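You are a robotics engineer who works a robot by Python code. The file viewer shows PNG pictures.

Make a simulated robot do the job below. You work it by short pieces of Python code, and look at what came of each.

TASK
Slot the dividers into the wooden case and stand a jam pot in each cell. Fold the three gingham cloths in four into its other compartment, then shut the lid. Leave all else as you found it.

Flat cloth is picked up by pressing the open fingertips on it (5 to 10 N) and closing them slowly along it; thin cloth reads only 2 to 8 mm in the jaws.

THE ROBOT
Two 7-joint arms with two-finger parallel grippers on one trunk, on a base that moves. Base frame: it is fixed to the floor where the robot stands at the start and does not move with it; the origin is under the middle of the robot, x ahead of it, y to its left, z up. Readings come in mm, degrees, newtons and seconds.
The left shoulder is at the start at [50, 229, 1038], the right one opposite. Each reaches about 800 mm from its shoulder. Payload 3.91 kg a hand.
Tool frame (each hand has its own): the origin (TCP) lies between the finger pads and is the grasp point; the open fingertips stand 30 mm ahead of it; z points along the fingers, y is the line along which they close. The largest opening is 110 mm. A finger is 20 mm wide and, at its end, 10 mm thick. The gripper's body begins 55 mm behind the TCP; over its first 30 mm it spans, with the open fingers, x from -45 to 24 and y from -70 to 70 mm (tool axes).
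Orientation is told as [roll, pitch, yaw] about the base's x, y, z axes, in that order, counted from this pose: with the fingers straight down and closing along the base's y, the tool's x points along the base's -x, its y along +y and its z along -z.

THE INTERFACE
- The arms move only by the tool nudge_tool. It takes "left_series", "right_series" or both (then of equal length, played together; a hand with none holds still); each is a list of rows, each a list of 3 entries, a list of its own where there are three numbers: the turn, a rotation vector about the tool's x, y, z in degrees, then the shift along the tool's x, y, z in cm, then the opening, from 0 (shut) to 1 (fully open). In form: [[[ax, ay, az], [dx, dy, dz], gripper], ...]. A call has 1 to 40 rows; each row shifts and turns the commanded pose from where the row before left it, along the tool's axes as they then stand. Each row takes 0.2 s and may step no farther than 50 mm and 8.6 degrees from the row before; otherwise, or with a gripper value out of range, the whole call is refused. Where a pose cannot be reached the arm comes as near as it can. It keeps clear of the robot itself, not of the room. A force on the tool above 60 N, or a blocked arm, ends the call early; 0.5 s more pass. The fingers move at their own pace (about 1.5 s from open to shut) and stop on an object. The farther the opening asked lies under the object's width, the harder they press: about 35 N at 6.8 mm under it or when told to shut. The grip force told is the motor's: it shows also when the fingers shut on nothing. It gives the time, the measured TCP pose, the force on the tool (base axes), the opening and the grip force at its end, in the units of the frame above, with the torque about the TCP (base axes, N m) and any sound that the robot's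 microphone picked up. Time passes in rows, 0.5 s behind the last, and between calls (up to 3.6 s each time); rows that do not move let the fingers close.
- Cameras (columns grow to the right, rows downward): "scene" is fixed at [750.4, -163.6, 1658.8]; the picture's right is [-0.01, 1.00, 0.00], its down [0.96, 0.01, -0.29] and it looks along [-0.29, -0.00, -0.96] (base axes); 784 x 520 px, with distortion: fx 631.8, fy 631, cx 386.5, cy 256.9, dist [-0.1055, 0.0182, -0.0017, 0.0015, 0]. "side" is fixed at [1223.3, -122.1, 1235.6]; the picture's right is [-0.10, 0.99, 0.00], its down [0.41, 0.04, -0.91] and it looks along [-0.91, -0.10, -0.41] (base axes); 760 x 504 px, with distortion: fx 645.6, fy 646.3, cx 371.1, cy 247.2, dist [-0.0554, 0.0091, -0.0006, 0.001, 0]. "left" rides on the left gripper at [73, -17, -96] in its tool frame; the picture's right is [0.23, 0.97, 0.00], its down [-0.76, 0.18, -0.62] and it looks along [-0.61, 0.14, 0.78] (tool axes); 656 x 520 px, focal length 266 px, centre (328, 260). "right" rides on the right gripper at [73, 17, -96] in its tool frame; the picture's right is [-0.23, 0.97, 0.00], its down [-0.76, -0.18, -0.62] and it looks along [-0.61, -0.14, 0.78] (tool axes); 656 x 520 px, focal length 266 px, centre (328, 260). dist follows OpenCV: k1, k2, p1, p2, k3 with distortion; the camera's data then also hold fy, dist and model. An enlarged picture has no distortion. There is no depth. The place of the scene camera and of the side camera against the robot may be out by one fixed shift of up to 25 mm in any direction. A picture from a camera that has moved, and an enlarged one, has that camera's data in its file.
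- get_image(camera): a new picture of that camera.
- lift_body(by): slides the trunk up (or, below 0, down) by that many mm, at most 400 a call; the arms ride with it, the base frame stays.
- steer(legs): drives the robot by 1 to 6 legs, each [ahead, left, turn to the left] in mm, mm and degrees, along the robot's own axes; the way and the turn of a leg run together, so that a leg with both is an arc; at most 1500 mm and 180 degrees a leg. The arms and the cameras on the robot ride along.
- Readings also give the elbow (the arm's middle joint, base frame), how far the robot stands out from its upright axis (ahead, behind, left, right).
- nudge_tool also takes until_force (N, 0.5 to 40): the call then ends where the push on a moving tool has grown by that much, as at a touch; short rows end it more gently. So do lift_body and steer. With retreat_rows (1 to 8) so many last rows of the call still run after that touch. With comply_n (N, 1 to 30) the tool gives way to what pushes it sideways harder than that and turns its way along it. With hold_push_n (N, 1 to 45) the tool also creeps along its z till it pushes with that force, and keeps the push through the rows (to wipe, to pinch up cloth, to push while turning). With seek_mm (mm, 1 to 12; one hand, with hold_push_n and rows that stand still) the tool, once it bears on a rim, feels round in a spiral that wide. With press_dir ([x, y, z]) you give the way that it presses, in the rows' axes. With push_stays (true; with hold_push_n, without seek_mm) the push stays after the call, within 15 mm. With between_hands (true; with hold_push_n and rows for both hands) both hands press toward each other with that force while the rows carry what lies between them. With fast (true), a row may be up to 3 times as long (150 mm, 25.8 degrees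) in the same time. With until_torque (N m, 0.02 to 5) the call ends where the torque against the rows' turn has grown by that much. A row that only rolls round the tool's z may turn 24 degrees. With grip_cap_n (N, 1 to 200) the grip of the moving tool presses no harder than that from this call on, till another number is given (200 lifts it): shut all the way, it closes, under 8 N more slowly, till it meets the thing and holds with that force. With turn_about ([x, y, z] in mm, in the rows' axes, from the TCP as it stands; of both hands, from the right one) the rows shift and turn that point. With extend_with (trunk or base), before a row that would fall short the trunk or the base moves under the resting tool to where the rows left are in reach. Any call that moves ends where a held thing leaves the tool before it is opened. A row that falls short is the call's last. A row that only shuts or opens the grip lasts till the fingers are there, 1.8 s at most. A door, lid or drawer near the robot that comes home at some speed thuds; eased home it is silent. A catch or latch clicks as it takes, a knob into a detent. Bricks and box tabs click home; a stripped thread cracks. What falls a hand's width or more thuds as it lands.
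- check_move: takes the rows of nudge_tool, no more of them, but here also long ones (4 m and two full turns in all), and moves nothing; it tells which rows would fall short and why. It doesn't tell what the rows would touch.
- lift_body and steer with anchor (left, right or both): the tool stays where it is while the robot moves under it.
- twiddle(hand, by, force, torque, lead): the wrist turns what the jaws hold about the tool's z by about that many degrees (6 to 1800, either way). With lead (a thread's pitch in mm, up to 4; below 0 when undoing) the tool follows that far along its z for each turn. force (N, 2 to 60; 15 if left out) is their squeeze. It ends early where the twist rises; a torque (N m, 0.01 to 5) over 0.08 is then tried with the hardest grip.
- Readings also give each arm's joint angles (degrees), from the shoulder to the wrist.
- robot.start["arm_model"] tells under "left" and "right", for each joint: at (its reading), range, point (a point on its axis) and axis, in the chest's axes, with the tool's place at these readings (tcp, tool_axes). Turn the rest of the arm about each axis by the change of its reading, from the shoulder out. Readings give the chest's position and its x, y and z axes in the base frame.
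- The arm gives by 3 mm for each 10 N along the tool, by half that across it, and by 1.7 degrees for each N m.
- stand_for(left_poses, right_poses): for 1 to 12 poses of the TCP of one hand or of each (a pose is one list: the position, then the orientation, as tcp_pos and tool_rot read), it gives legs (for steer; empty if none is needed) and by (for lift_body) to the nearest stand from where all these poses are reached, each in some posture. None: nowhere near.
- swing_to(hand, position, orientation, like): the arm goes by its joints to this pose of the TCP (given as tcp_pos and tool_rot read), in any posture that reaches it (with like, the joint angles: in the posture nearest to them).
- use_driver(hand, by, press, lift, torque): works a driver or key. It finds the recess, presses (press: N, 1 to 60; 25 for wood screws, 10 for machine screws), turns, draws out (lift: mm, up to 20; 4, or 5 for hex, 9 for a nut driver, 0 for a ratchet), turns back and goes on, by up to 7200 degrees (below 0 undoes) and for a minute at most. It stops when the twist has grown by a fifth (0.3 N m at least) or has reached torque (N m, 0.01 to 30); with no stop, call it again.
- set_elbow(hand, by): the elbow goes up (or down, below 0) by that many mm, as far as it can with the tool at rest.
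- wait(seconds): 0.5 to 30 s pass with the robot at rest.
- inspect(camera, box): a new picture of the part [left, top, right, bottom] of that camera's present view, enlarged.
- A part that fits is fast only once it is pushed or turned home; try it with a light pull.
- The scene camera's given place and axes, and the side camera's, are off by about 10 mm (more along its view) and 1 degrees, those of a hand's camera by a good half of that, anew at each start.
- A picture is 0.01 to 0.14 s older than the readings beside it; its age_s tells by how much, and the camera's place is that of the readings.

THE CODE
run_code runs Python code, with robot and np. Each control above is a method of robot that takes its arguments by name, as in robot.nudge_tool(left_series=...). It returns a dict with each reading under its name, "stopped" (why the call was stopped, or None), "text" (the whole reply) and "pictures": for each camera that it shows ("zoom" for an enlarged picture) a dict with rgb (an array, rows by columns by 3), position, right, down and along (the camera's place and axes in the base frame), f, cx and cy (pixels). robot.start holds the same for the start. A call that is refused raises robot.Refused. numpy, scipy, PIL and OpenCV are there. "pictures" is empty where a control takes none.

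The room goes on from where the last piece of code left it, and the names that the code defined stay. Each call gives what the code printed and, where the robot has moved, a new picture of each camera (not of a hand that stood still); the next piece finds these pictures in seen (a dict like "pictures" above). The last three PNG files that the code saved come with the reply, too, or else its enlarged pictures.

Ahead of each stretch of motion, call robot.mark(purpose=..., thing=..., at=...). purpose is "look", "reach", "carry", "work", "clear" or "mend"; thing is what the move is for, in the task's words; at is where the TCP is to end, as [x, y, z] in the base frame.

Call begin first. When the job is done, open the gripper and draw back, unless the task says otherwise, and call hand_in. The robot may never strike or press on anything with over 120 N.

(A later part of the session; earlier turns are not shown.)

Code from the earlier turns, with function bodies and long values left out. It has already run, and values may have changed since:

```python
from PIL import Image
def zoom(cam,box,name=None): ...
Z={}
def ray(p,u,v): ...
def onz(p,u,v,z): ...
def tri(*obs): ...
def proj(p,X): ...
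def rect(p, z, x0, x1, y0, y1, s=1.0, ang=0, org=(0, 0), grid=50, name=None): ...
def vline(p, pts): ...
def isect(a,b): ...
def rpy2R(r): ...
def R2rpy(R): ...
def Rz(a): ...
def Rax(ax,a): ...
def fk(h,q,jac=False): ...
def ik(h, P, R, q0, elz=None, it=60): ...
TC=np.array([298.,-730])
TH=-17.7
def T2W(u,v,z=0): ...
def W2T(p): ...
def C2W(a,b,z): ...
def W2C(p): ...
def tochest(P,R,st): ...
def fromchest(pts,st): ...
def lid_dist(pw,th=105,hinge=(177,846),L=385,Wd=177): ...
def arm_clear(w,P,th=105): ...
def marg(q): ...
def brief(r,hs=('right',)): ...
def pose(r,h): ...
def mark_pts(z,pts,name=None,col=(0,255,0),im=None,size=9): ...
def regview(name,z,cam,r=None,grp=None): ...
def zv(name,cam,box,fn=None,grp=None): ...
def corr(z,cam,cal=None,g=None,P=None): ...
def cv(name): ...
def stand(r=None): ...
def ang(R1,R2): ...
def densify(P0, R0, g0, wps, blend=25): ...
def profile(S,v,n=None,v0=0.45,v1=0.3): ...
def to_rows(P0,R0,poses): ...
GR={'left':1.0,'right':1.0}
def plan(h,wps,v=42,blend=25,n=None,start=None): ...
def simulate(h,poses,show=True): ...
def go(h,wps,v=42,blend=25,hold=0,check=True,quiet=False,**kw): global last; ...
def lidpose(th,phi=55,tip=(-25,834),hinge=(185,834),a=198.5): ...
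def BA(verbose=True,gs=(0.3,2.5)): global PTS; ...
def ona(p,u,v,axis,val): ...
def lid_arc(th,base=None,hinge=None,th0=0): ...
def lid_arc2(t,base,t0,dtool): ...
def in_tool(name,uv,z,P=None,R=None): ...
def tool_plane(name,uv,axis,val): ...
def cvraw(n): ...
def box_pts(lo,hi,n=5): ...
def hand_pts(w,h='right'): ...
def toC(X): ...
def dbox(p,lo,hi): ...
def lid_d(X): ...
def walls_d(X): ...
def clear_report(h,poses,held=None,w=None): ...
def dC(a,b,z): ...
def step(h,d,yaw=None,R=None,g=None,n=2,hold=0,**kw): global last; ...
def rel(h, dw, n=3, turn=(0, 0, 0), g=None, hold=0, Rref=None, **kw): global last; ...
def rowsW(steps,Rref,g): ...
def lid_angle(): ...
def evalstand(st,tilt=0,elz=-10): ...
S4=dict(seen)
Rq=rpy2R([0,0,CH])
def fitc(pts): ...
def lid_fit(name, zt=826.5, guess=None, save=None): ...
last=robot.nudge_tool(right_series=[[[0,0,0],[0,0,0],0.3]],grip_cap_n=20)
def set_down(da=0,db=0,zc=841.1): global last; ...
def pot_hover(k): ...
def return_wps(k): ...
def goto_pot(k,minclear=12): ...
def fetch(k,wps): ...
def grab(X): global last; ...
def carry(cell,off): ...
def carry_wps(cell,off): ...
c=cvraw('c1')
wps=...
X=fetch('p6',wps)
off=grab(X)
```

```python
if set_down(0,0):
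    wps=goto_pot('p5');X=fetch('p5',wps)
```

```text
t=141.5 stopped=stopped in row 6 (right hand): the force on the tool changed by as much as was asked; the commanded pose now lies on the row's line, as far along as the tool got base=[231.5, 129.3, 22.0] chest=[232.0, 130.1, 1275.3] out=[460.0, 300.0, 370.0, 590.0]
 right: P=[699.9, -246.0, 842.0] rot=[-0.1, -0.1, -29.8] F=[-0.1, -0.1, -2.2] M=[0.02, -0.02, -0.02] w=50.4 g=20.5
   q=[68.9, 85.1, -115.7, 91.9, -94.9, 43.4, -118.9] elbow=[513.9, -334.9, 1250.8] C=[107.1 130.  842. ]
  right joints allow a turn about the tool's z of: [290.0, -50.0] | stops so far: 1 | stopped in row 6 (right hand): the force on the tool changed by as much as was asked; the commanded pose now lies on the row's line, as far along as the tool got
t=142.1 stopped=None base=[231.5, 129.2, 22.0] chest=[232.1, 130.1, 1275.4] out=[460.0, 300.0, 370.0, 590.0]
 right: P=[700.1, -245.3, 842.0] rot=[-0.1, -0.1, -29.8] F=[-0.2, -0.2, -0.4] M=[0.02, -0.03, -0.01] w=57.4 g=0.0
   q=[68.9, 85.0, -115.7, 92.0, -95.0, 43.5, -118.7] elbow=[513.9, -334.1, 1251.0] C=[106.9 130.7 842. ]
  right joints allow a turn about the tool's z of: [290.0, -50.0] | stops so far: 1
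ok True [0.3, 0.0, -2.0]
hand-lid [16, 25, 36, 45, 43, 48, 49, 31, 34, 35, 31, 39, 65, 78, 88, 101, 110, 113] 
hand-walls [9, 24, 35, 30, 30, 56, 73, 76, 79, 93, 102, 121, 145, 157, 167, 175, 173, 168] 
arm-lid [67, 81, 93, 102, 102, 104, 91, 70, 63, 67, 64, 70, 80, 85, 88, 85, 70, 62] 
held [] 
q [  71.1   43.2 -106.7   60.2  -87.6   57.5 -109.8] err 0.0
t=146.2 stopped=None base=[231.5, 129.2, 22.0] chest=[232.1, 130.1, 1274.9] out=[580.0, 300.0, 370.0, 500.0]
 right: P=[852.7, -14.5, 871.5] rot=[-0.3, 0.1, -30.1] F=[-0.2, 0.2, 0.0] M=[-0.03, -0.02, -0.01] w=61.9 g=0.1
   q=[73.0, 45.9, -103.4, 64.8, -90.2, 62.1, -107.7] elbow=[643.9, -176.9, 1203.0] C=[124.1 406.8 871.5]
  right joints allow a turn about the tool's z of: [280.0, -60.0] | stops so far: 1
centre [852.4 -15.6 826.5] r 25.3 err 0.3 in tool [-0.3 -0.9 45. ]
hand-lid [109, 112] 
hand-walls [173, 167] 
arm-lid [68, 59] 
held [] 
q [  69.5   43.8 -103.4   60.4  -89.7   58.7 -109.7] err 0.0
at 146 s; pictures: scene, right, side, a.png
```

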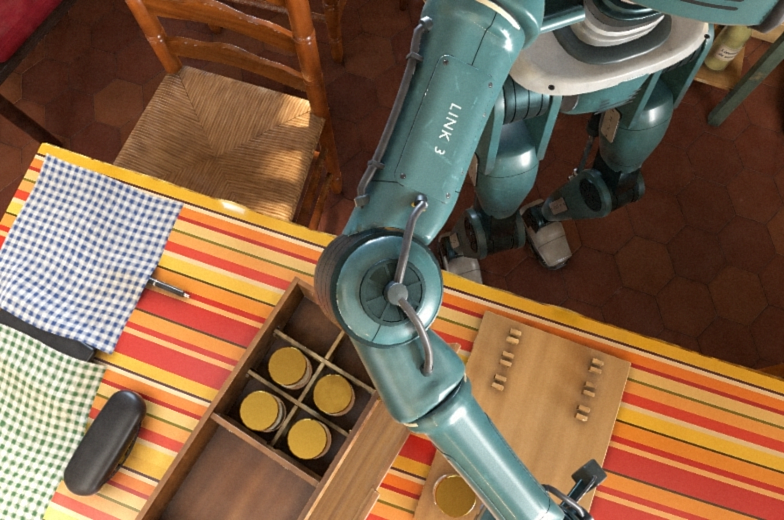

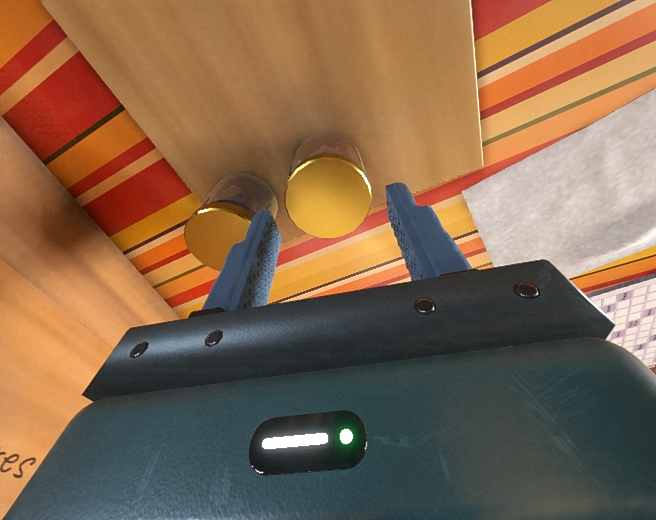

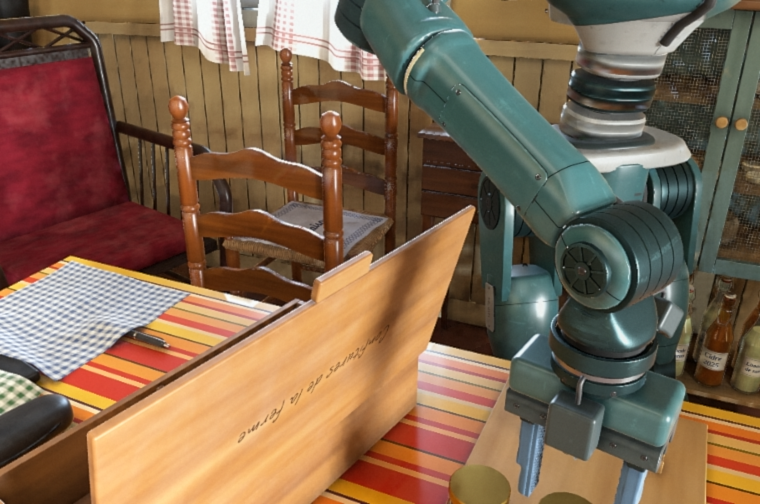

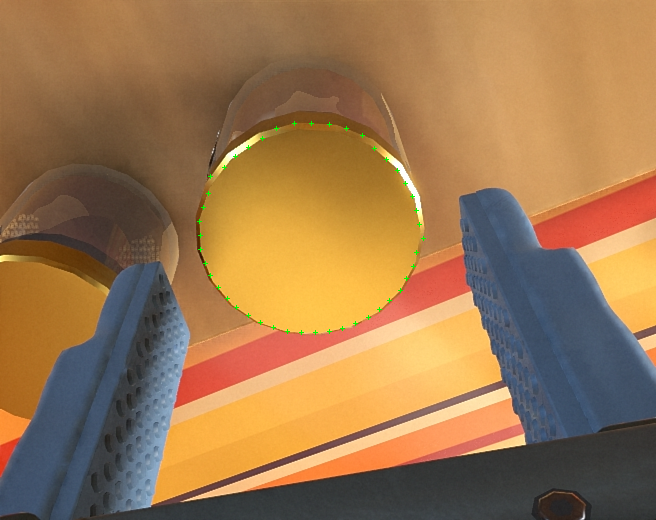

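```python
off=grab(X);print(off);carry('NB',off)
```

```text
t=148.6 stopped=None base=[231.5, 129.2, 22.0] chest=[232.0, 129.8, 1274.6] out=[580.0, 300.0, 370.0, 490.0]
 right: P=[852.4, -15.7, 842.4] rot=[0.4, -0.1, -30.0] F=[0.1, -0.2, -0.1] M=[0.05, 0.03, -0.02] w=50.4 g=20.8
   q=[70.7, 43.7, -105.6, 60.7, -88.4, 57.5, -109.5] elbow=[645.0, -166.9, 1190.9] C=[124.5 405.6 842.4]
  right joints allow a turn about the tool's z of: [280.0, -60.0] | stops so far: 1
centre [853.  -16.  826.5] r 25.4 err 0.17 in tool [-0.6 -0.1 15.9]
[ 0.6 -0. ]
hand-lid [107, 99, 93, 87, 74, 62, 45, 28, 43, 38, 35, 34, 51, 53, 51, 46, 38, 33] 
hand-walls [174, 184, 190, 184, 173, 161, 146, 131, 125, 114, 101, 98, 95, 85, 69, 67, 65, 56] 
arm-lid [71, 92, 112, 118, 113, 108, 102, 96, 98, 98, 93, 97, 112, 123, 121, 115, 107, 100] 
held [174, 165, 154, 143, 131, 119, 103, 88, 84, 73, 56, 52, 53, 38, 18, 18, 14, 11] 
q [  78.9  101.4 -114.   117.2 -105.5   58.3 -108.4] err 0.0
t=152.7 stopped=None base=[231.5, 129.2, 22.0] chest=[232.1, 130.0, 1276.1] out=[460.0, 300.0, 370.0, 600.0]
 right: P=[640.6, -211.9, 923.7] rot=[-0.3, 0.1, -29.5] F=[0.1, -0.4, -1.7] M=[0.05, 0.02, -0.02] w=50.4 g=21.1
   q=[75.8, 100.6, -111.3, 116.8, -105.1, 58.0, -108.5] elbow=[441.9, -364.0, 1279.2] C=[ 38.7 130.  923.7]
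  right joints allow a turn about the tool's z of: [280.0, -60.0] | stops so far: 1
target [ 37.9 129.7 923. ]
at 153 s; pictures: scene, right, side, a.png, b.png
```

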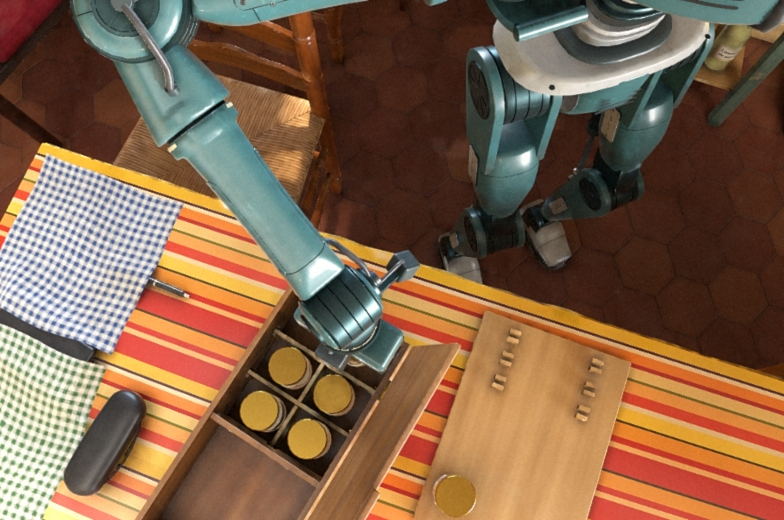

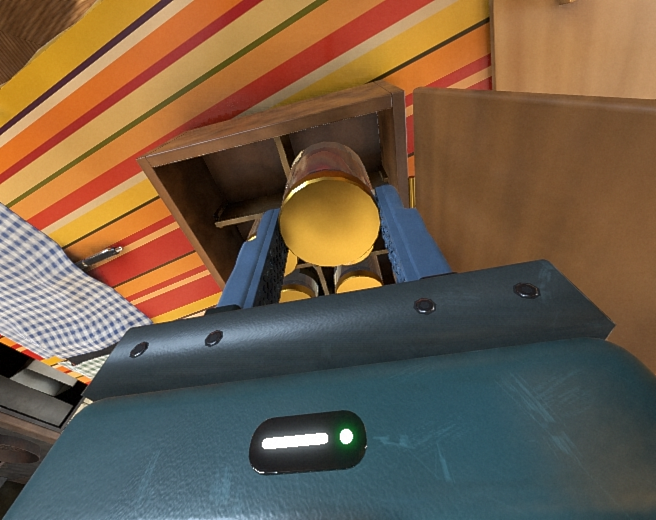

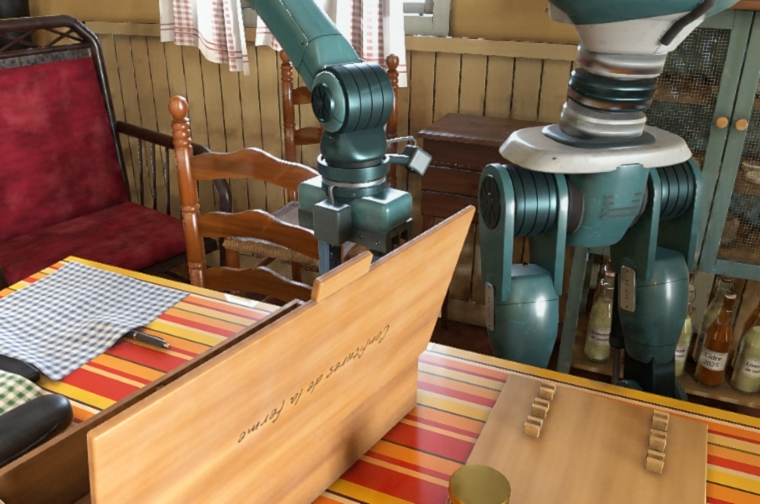

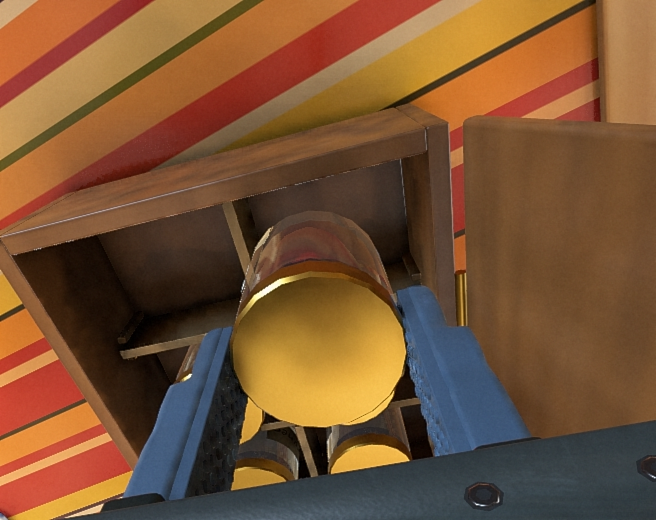

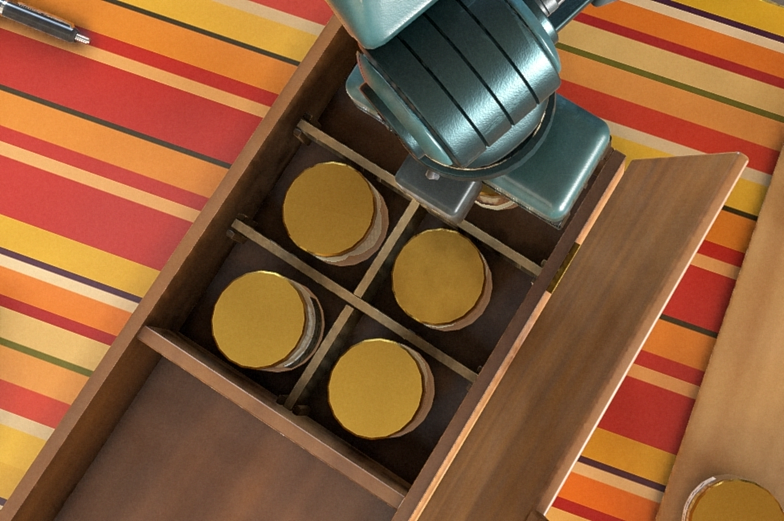

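```python
c=cvraw('c1');print([W2C(onz(c,*uv,838)) for uv in [(13,256),(427,152)]],[W2C(onz(c,*uv,799)) for uv in [(120,351),(200,334)]])
c=cv('c1s');print('pot bottom edge',[W2C(onz(c,*uv,846)) for uv in [(492,209),(505,209)]])
if set_down(0,0):
    wps=return_wps('p4');t=W2C(pot_hover('p4'))
    wps=wps[:2]+[(C2W(-80,120,897),Rq,0.57),(C2W(-92,335,897),Rq,0.57),(C2W(t[0]-20,t[1]+14,892),Rq,0.57),wps[-1]]
    rows,poses=plan('right',wps+[(wps[-1][0]-[0,0,30],Rq,0.57)],v=44,blend=30);clear_report('right',poses)
```

```text
[array([  5.4,  10.8, 838. ]), array([  4.7, 177.2, 838. ])] [array([ 73.3,   8.9, 799. ]), array([ 73.1,  56.6, 799. ])]
pot bottom edge [array([ 57.3, 140.9, 846. ]), array([ 53.7, 146.9, 846. ])]
t=155.9 stopped=stopped in row 6 (right hand): the force on the tool changed by as much as was asked; the commanded pose now lies on the row's line, as far along as the tool got base=[231.5, 129.3, 22.0] chest=[231.9, 130.1, 1276.1] out=[460.0, 300.0, 370.0, 590.0]
 right: P=[640.0, -212.9, 841.6] rot=[-0.3, 0.1, -29.5] F=[-0.1, 0.3, -1.7] M=[-0.03, -0.01, 0.01] w=50.4 g=20.4
   q=[67.4, 89.1, -118.2, 106.3, -109.4, 42.5, -102.7] elbow=[495.1, -345.2, 1258.8] C=[ 38.6 128.8 841.6]
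  right joints allow a turn about the tool's z of: [270.0, -70.0] | stops so far: 1 | stopped in row 6 (right hand): the force on the tool changed by as much as was asked; the commanded pose now lies on the row's line, as far along as the tool got
t=156.4 stopped=None base=[231.5, 129.3, 22.0] chest=[232.0, 130.1, 1276.1] out=[460.0, 300.0, 370.0, 590.0]
 right: P=[640.8, -211.9, 841.7] rot=[-0.3, 0.1, -29.9] F=[-0.4, 0.2, 0.0] M=[-0.01, -0.05, 0.0] w=57.4 g=0.0
   q=[67.4, 89.0, -118.1, 106.3, -109.5, 42.5, -102.1] elbow=[495.8, -345.1, 1257.9] C=[ 38.8 130.1 841.7]
  right joints allow a turn about the tool's z of: [270.0, -70.0] | stops so far: 1
ok True [0.1, -0.5, -2.0]
hand-lid [16, 27, 42, 46, 50, 37, 31, 33, 43, 53, 33, 36, 39, 42, 38, 40, 42] 
hand-walls [10, 25, 28, 41, 67, 73, 76, 83, 109, 125, 115, 115, 118, 120, 111, 101, 100] 
arm-lid [67, 83, 99, 104, 101, 78, 63, 65, 72, 74, 66, 65, 66, 67, 48, 29, 25] 
held [] 
q [  71.2   54.6 -108.9   69.4  -88.6   54.2 -111.9] err 0.0
at 156 s; pictures: scene, right, side
```

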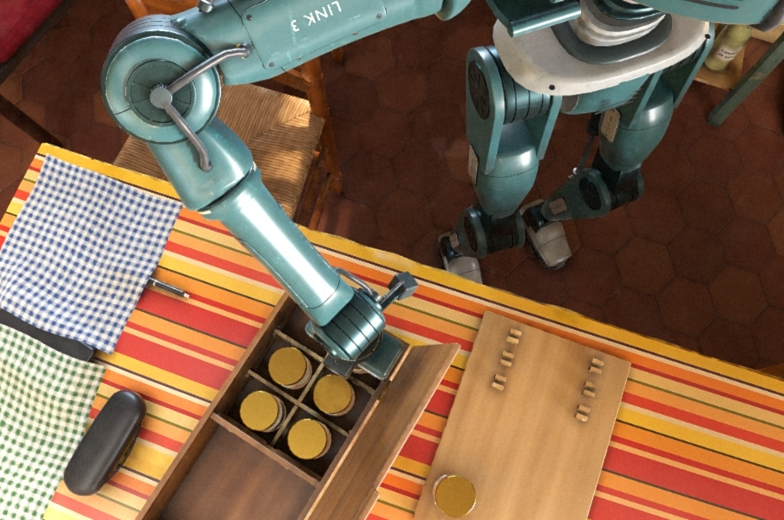

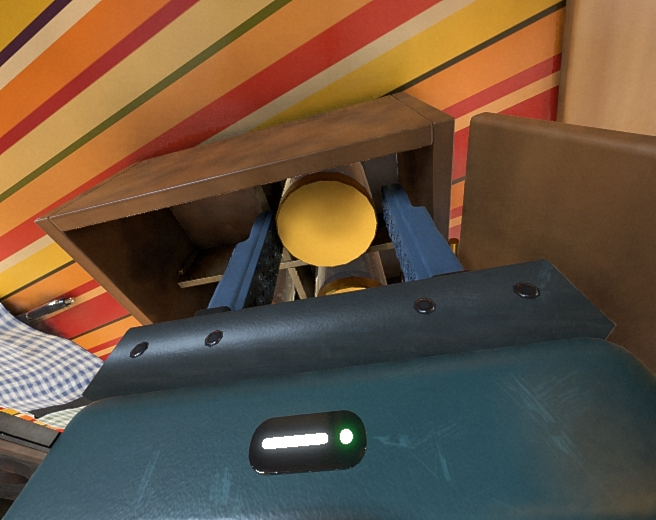

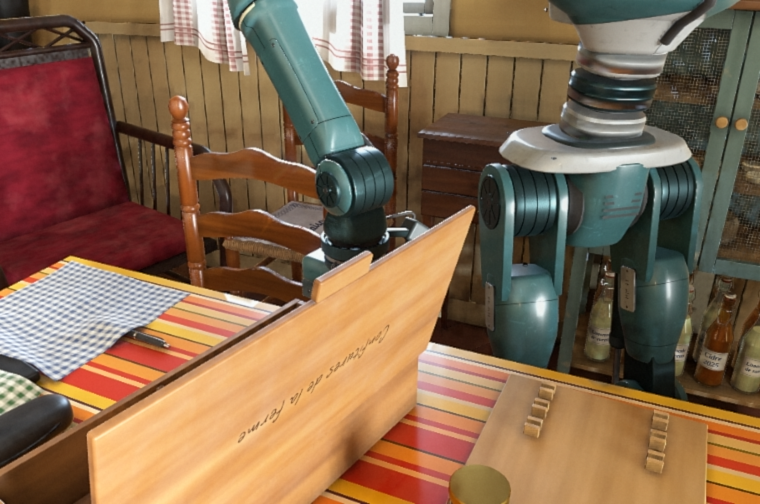

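```python
X=fetch('p4',wps)
if np.linalg.norm(X[:2]-np.array(last['right_tcp_pos'][:2]))<5:
    COFF=np.array([3.5,-3.2]);off=grab(X);print(off);carry('NF',off)
```

```text
t=160.3 stopped=None base=[231.5, 129.3, 22.0] chest=[231.8, 130.0, 1277.1] out=[530.0, 300.0, 370.0, 540.0]
 right: P=[826.4, -84.7, 872.8] rot=[0.2, -0.1, -29.7] F=[-0.1, 0.1, 0.2] M=[0.0, -0.01, 0.01] w=63.0 g=0.2
   q=[73.4, 57.9, -106.3, 74.5, -90.9, 58.3, -110.3] elbow=[616.9, -234.1, 1220.1] C=[136.3 332.9 872.8]
  right joints allow a turn about the tool's z of: [280.0, -60.0] | stops so far: 1
centre [827.  -85.2 826.5] r 25.3 err 0.39 in tool [-0.7 -0.3 46.3]
hand-lid [35, 38, 40, 40] 
hand-walls [102, 100, 99, 99] 
arm-lid [34, 29, 25, 24] 
held [] 
q [  69.7   54.9 -106.5   69.4  -89.8   54.9 -111.9] err 0.0
t=162.7 stopped=None base=[231.5, 129.2, 22.0] chest=[231.8, 130.1, 1277.1] out=[530.0, 300.0, 370.0, 530.0]
 right: P=[827.2, -85.3, 841.7] rot=[0.1, -0.1, -30.1] F=[0.2, 0.0, 0.1] M=[0.03, 0.02, 0.0] w=50.4 g=20.3
   q=[69.5, 54.8, -106.1, 69.4, -90.1, 55.0, -111.6] elbow=[620.8, -222.0, 1204.1] C=[137.3 332.7 841.7]
  right joints allow a turn about the tool's z of: [280.0, -60.0] | stops so far: 1
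centre [827.7 -85.8 826.5] r 25.4 err 0.23 in tool [-0.7 -0.2 15.2]
[ 0.7 -0.2]
hand-lid [40, 36, 35, 36, 36, 37, 33, 43, 38, 35, 37, 53, 59, 74, 95, 106, 104] 
hand-walls [109, 119, 126, 129, 132, 135, 132, 123, 112, 100, 97, 94, 82, 68, 67, 63, 55] 
arm-lid [33, 55, 76, 81, 86, 90, 94, 97, 97, 93, 100, 117, 129, 139, 155, 164, 160] 
held [106, 102, 100, 99, 98, 98, 94, 84, 70, 55, 52, 51, 34, 18, 18, 14, 10] 
q [  72.9  111.6 -112.7  115.7 -102.5   52.7 -121.1] err 0.0
t=166.5 stopped=None base=[231.5, 129.3, 22.0] chest=[232.5, 129.9, 1275.6] out=[460.0, 300.0, 370.0, 580.0]
 right: P=[603.3, -276.1, 923.7] rot=[-0.3, 0.0, -29.7] F=[-0.1, 0.1, -1.5] M=[-0.01, -0.03, 0.0] w=50.4 g=20.1
   q=[73.5, 111.7, -112.5, 115.8, -102.5, 53.7, -121.4] elbow=[385.1, -373.1, 1296.0] C=[ 38.3  55.7 923.7]
  right joints allow a turn about the tool's z of: [300.0, -50.0] | stops so far: 1
target [ 36.8  56.  923. ]
at 167 s; pictures: scene, right, side, a.png, b.png
```

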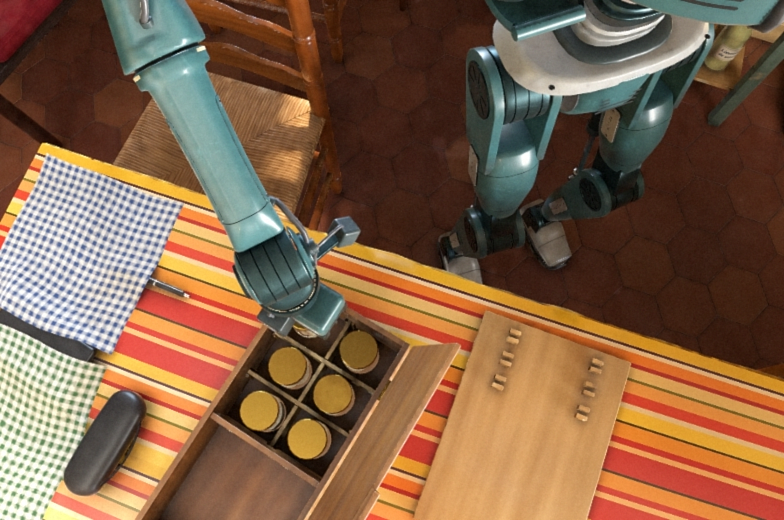

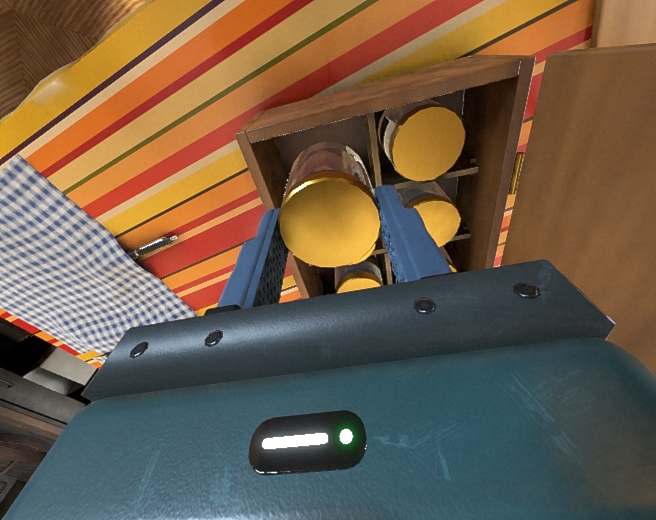

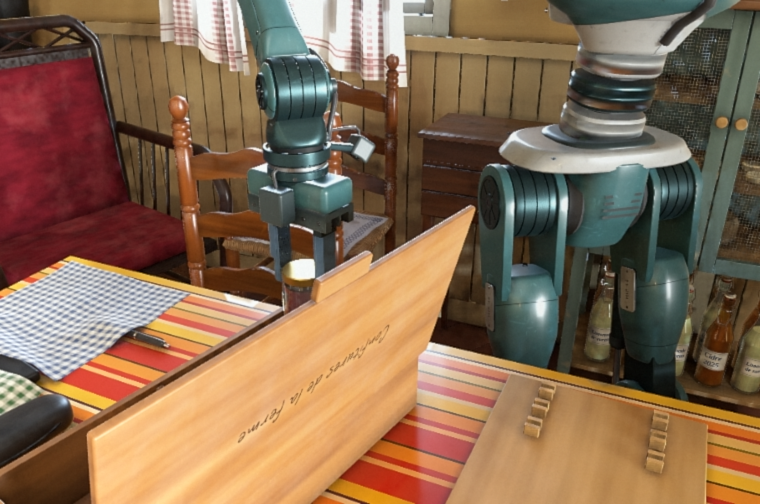

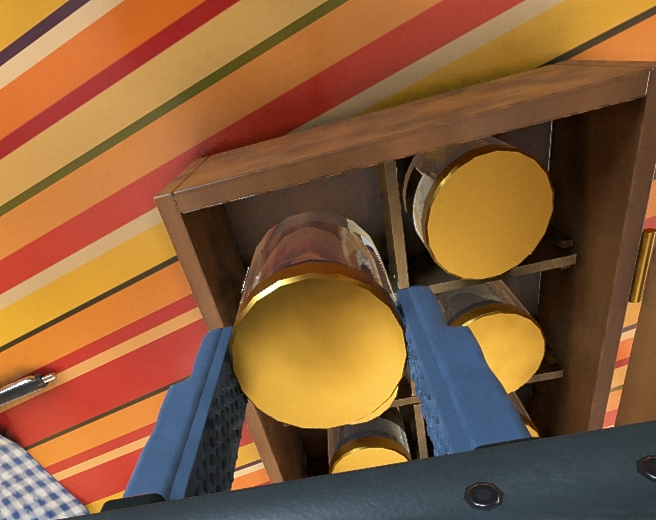

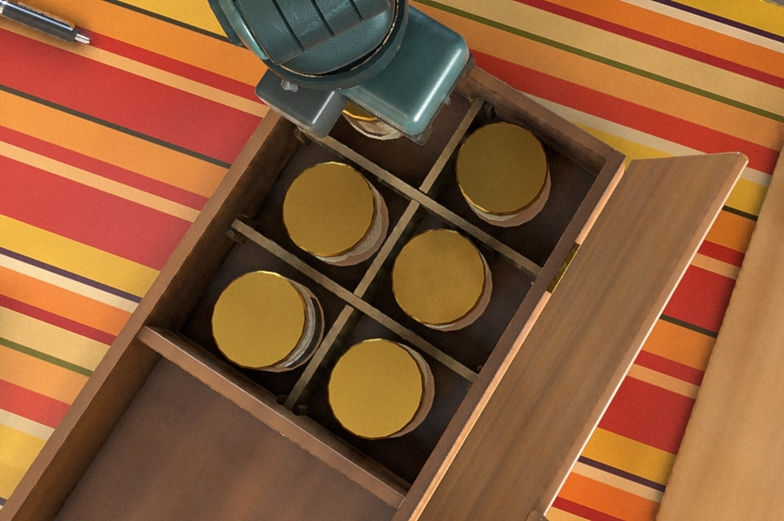

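```python
c=cvraw('c1');print([W2C(onz(c,*uv,838)) for uv in [(183,213),(646,97)]],[W2C(onz(c,*uv,799)) for uv in [(576,254),(430,287)]])
set_down(-0.5,0.3,zc=840.8)
```

```text
[array([  4.7,  10. , 838. ]), array([  4.6, 175.7, 838. ])] [array([ 72.5, 177.7, 799. ]), array([ 73.7, 106.7, 799. ])]
t=169.7 stopped=stopped in row 6 (right hand): the force on the tool changed by as much as was asked; the commanded pose now lies on the row's line, as far along as the tool got base=[231.6, 129.2, 22.0] chest=[232.2, 130.1, 1275.5] out=[460.0, 300.0, 370.0, 590.0]
 right: P=[602.4, -274.8, 841.1] rot=[-0.3, 0.0, -29.6] F=[0.3, 0.4, -2.1] M=[-0.05, 0.04, 0.0] w=50.4 g=20.3
   q=[68.1, 98.1, -123.4, 105.5, -106.6, 36.8, -113.7] elbow=[452.0, -362.2, 1274.9] C=[ 36.9  56.4 841.1]
  right joints allow a turn about the tool's z of: [290.0, -60.0] | stops so far: 1 | stopped in row 6 (right hand): the force on the tool changed by as much as was asked; the commanded pose now lies on the row's line, as far along as the tool got
t=170.3 stopped=None base=[231.5, 129.3, 22.0] chest=[232.2, 130.0, 1275.6] out=[460.0, 300.0, 370.0, 590.0]
 right: P=[602.6, -274.9, 841.0] rot=[-0.3, 0.0, -29.6] F=[0.0, 0.3, 0.2] M=[-0.04, 0.0, 0.0] w=57.4 g=0.0
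   q=[68.0, 98.1, -123.4, 105.4, -106.6, 36.7, -113.7] elbow=[452.0, -362.2, 1274.9] C=[ 37.1  56.4 841. ]
  right joints allow a turn about the tool's z of: [290.0, -60.0] | stops so far: 1
ok True [0.3, 0.2, -1.8]
at 170 s; pictures: scene, right, side
```

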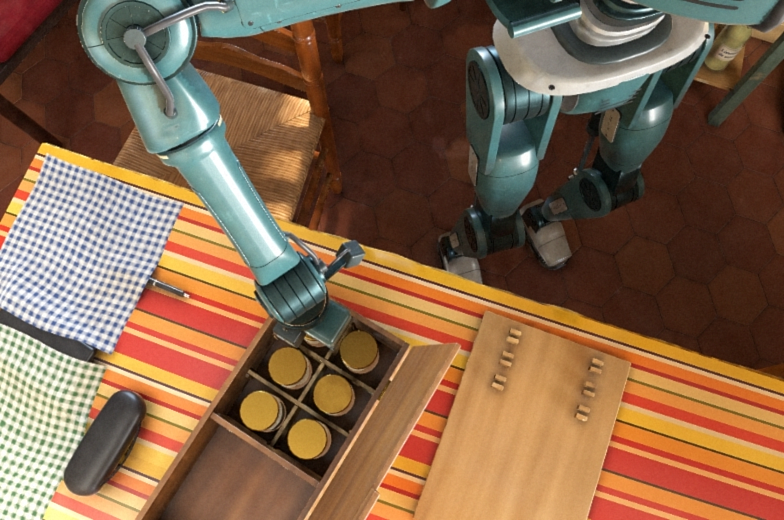

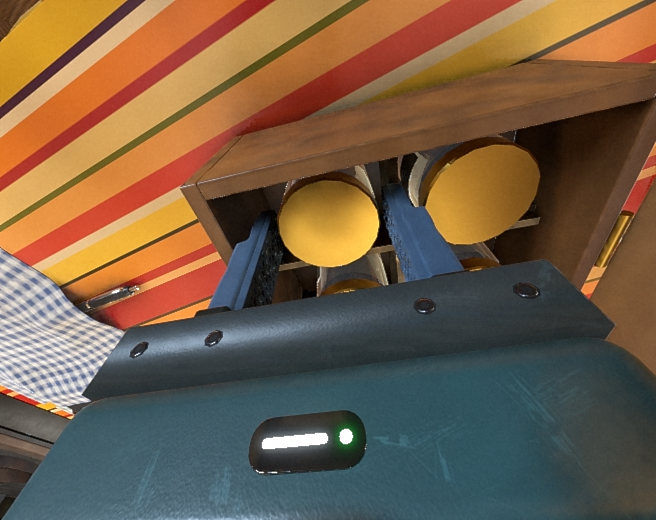

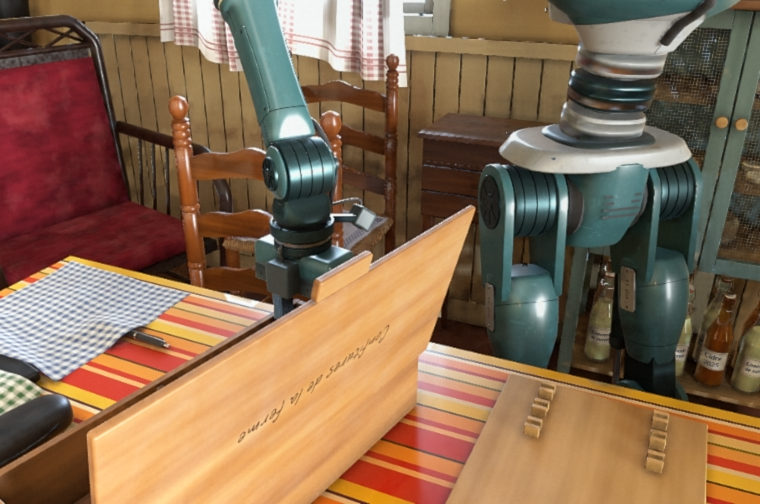

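```python
rect(corr(S4['left'],'left'),0,-1500,2000,300,4000,0.27,ang=TH,org=TC,grid=250,name='a.png');
Z['lw']=zoom('left',[400,0,656,520],'b.png')
print(Z['lw']['position'],W2T(Z['lw']['position']))
Z['lw2']=zoom('left',[0,200,260,480],'c.png')
```

```text
[ 543.3  275.6 1388.4] [ -72.  1032.6]
at 170 s; pictures: a.png, b.png, c.png
```

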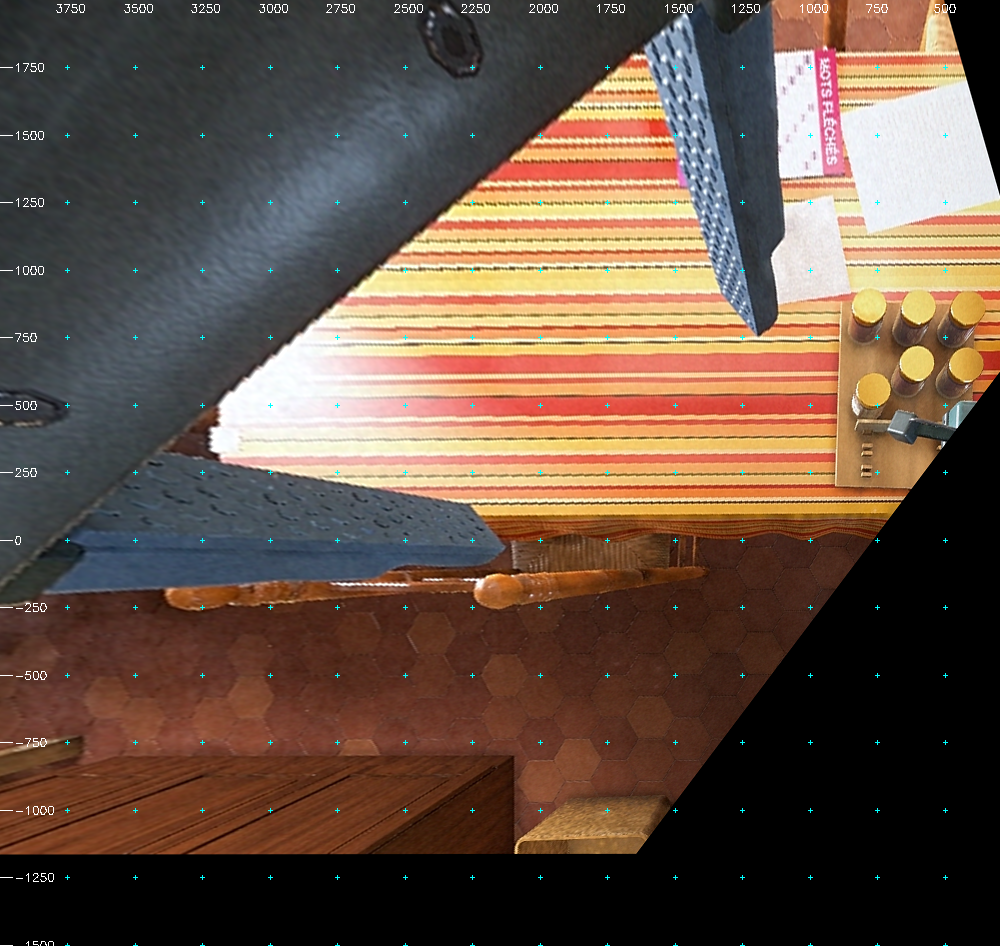

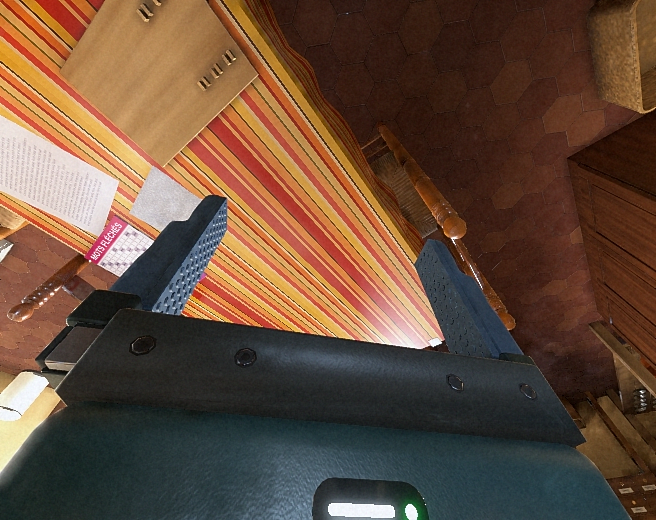

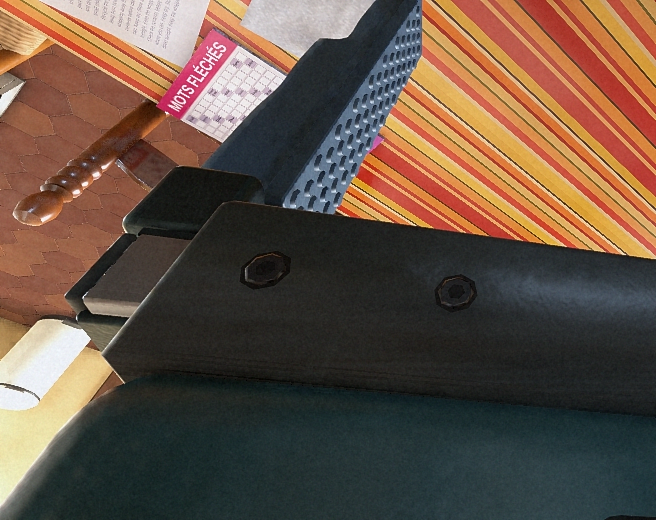

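```python
def chest2w(p,rpy,st=None):
    st=st or stand();return Rz(st[2])@np.array(p,float)+[st[0],st[1],st[3]],Rz(st[2])@rpy2R(rpy)
P,R=pose(last,'right')
Pt,Rt=chest2w((470,-170,-110),(0,-50,20))
wps=[(P+[0,0,70],R,GR['right']),(P+dC(-50,0,200),rpy2R([0,-15,-10]),0.8),(Pt,Rt,1.0)]
rows,poses=plan('right',wps,v=45,blend=40);clear_report('right',poses);print(Pt,W2C(Pt),robot.check_move(right_series=rows)['text'])
o=simulate('right',poses);print(tochest(o[-1][3][3],Rt,stand())[0],tochest(o[-1][3][5],Rt,stand())[0])
```

```text
hand-lid [87, 96, 104, 110, 114, 100, 68, 49, 60, 52, 58, 88, 130, 164, 176, 188, 195] 
hand-walls [4, 28, 69, 109, 148, 174, 187, 198, 210, 222, 242, 270, 303, 327, 342, 354, 360] 
arm-lid [137, 148, 168, 195, 226, 241, 232, 222, 215, 214, 218, 226, 232, 233, 237, 240, 242] 
held [] 
q [ 105.7   61.6 -104.7  132.2 -129.6   56.1 -114.3] err 38.3
[ 731.7  148.4 1165.6] [ -62.   487.7 1165.6] right hand would fall short: row 7, 8, 9, 10 (row 7: joint 4 at its end (1 is at the shoulder); short by 40.0 mm and 6.0 degrees; another posture of the arm reaches the last pose; with extend_with the robot looks for a place from which the rows are in reach)
sim end q [ 105.7   61.6 -104.7  132.2 -129.6   56.1 -114.3] max err 38.3 10.0 elbow [ 611.1 -248.1 1315.2]
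[ 209.7 -492.5   39.6] [ 333.2 -219.8   12.1]
at 170 s; pictures: scene, side
```

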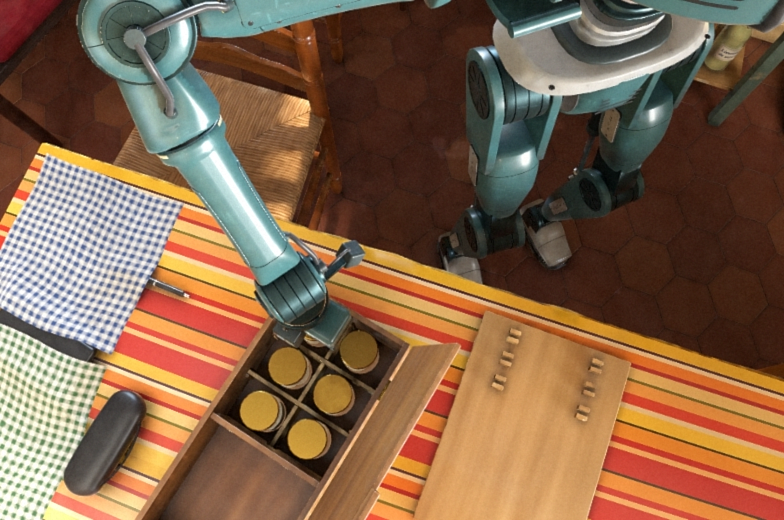

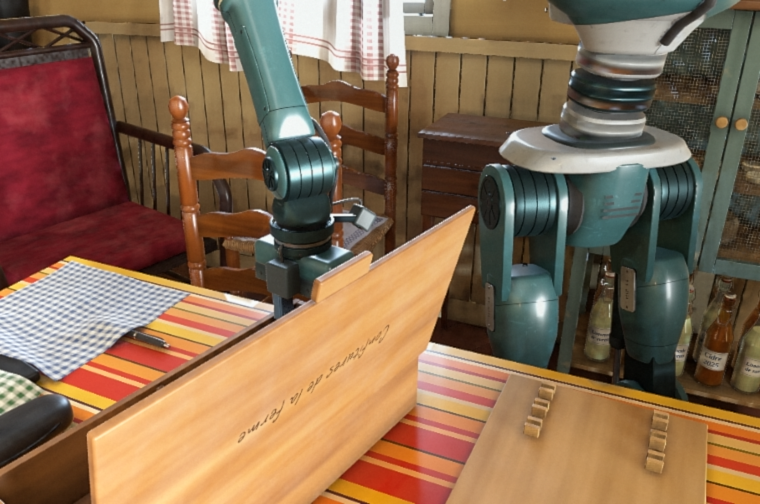

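```python
Pt,Rt=chest2w((500,-170,-100),(0,-45,20))
wps=[(P+[0,0,70],R,GR['right']),(C2W(75,70,1090),rpy2R([0,-8,-15]),0.8),(C2W(40,270,1160),rpy2R([0,-25,15]),1.0),(Pt,Rt,1.0)]
rows,poses=plan('right',wps,v=45,blend=40);clear_report('right',poses)
robot.mark(purpose='clear',thing='the jam pots',at=[float(x) for x in Pt])
go('right',wps,v=45,blend=40)
```

```text
hand-lid [87, 97, 103, 108, 113, 114, 100, 82, 82, 99, 109, 118, 138, 169, 183, 197, 209, 216] 
hand-walls [4, 30, 73, 116, 160, 201, 230, 244, 261, 272, 287, 302, 321, 345, 361, 372, 380, 385] 
arm-lid [137, 148, 167, 193, 222, 253, 265, 262, 262, 265, 269, 266, 258, 248, 236, 224, 216, 212] 
held [] 
q [  80.9   56.4  -72.5  123.1 -121.6   69.7 -131.2] err 0.0
t=174.3 stopped=None base=[231.5, 129.2, 22.0] chest=[232.1, 130.1, 1273.8] out=[550.0, 300.0, 370.0, 540.0]
 right: P=[761.3, 158.3, 1177.3] rot=[0.3, -45.2, 41.7] F=[-0.7, 0.5, -0.5] M=[-0.02, -0.12, -0.08] w=109.2 g=0.0
   q=[81.6, 56.6, -72.6, 122.8, -120.9, 69.4, -131.5] elbow=[628.0, -225.1, 1251.9] C=[ -41.2  511.1 1177.3]
  right joints allow a turn about the tool's z of: [350.0, -40.0] | stops so far: 1
at 174 s; pictures: scene, right, side
```

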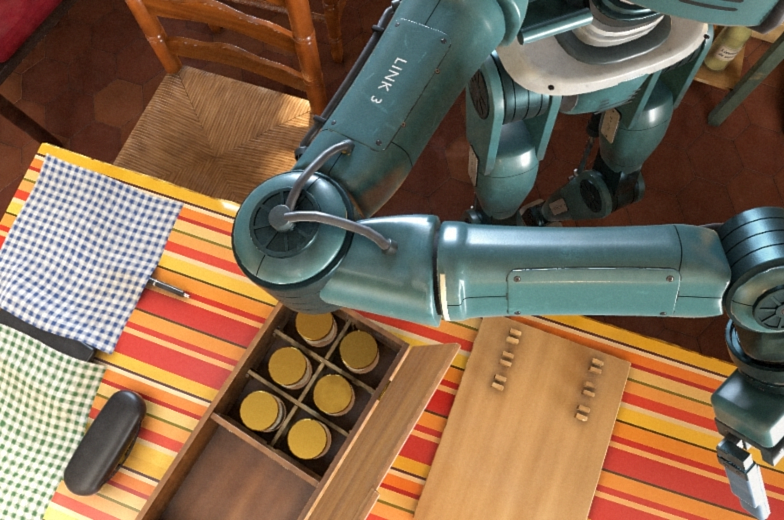

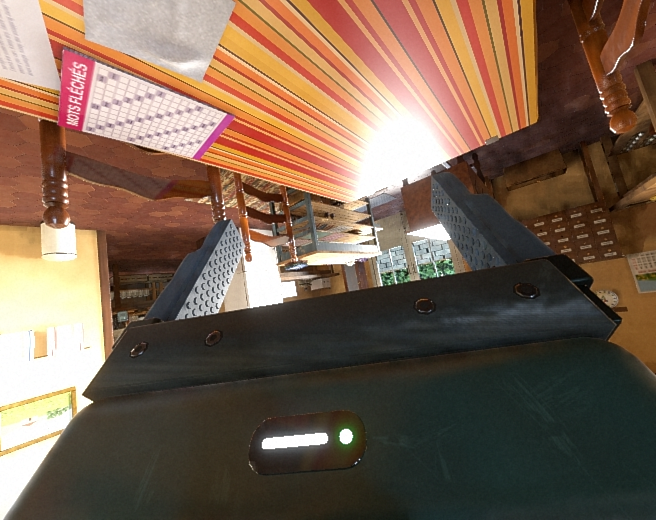

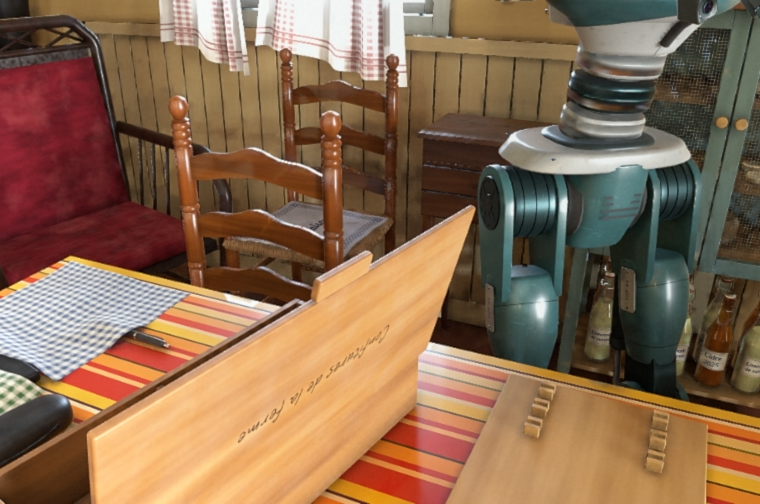

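```python
def upright(cam,box,fn):
    z=zoom(cam,box);Image.fromarray(z['rgb'][::-1,::-1]).resize((z['rgb'].shape[1]*3//2,z['rgb'].shape[0]*3//2),Image.LANCZOS).save(fn);return z
Z['u1']=upright('right',[330,70,656,330],'a.png');Z['u2']=upright('right',[30,90,400,330],'b.png')
S5=dict(seen)
rect(corr(seen['right'],'right'),0,-1500,4000,0,5500,0.19,ang=TH,org=TC,grid=500,name='c.png');
```

```text
at 174 s; pictures: a.png, b.png, c.png
```

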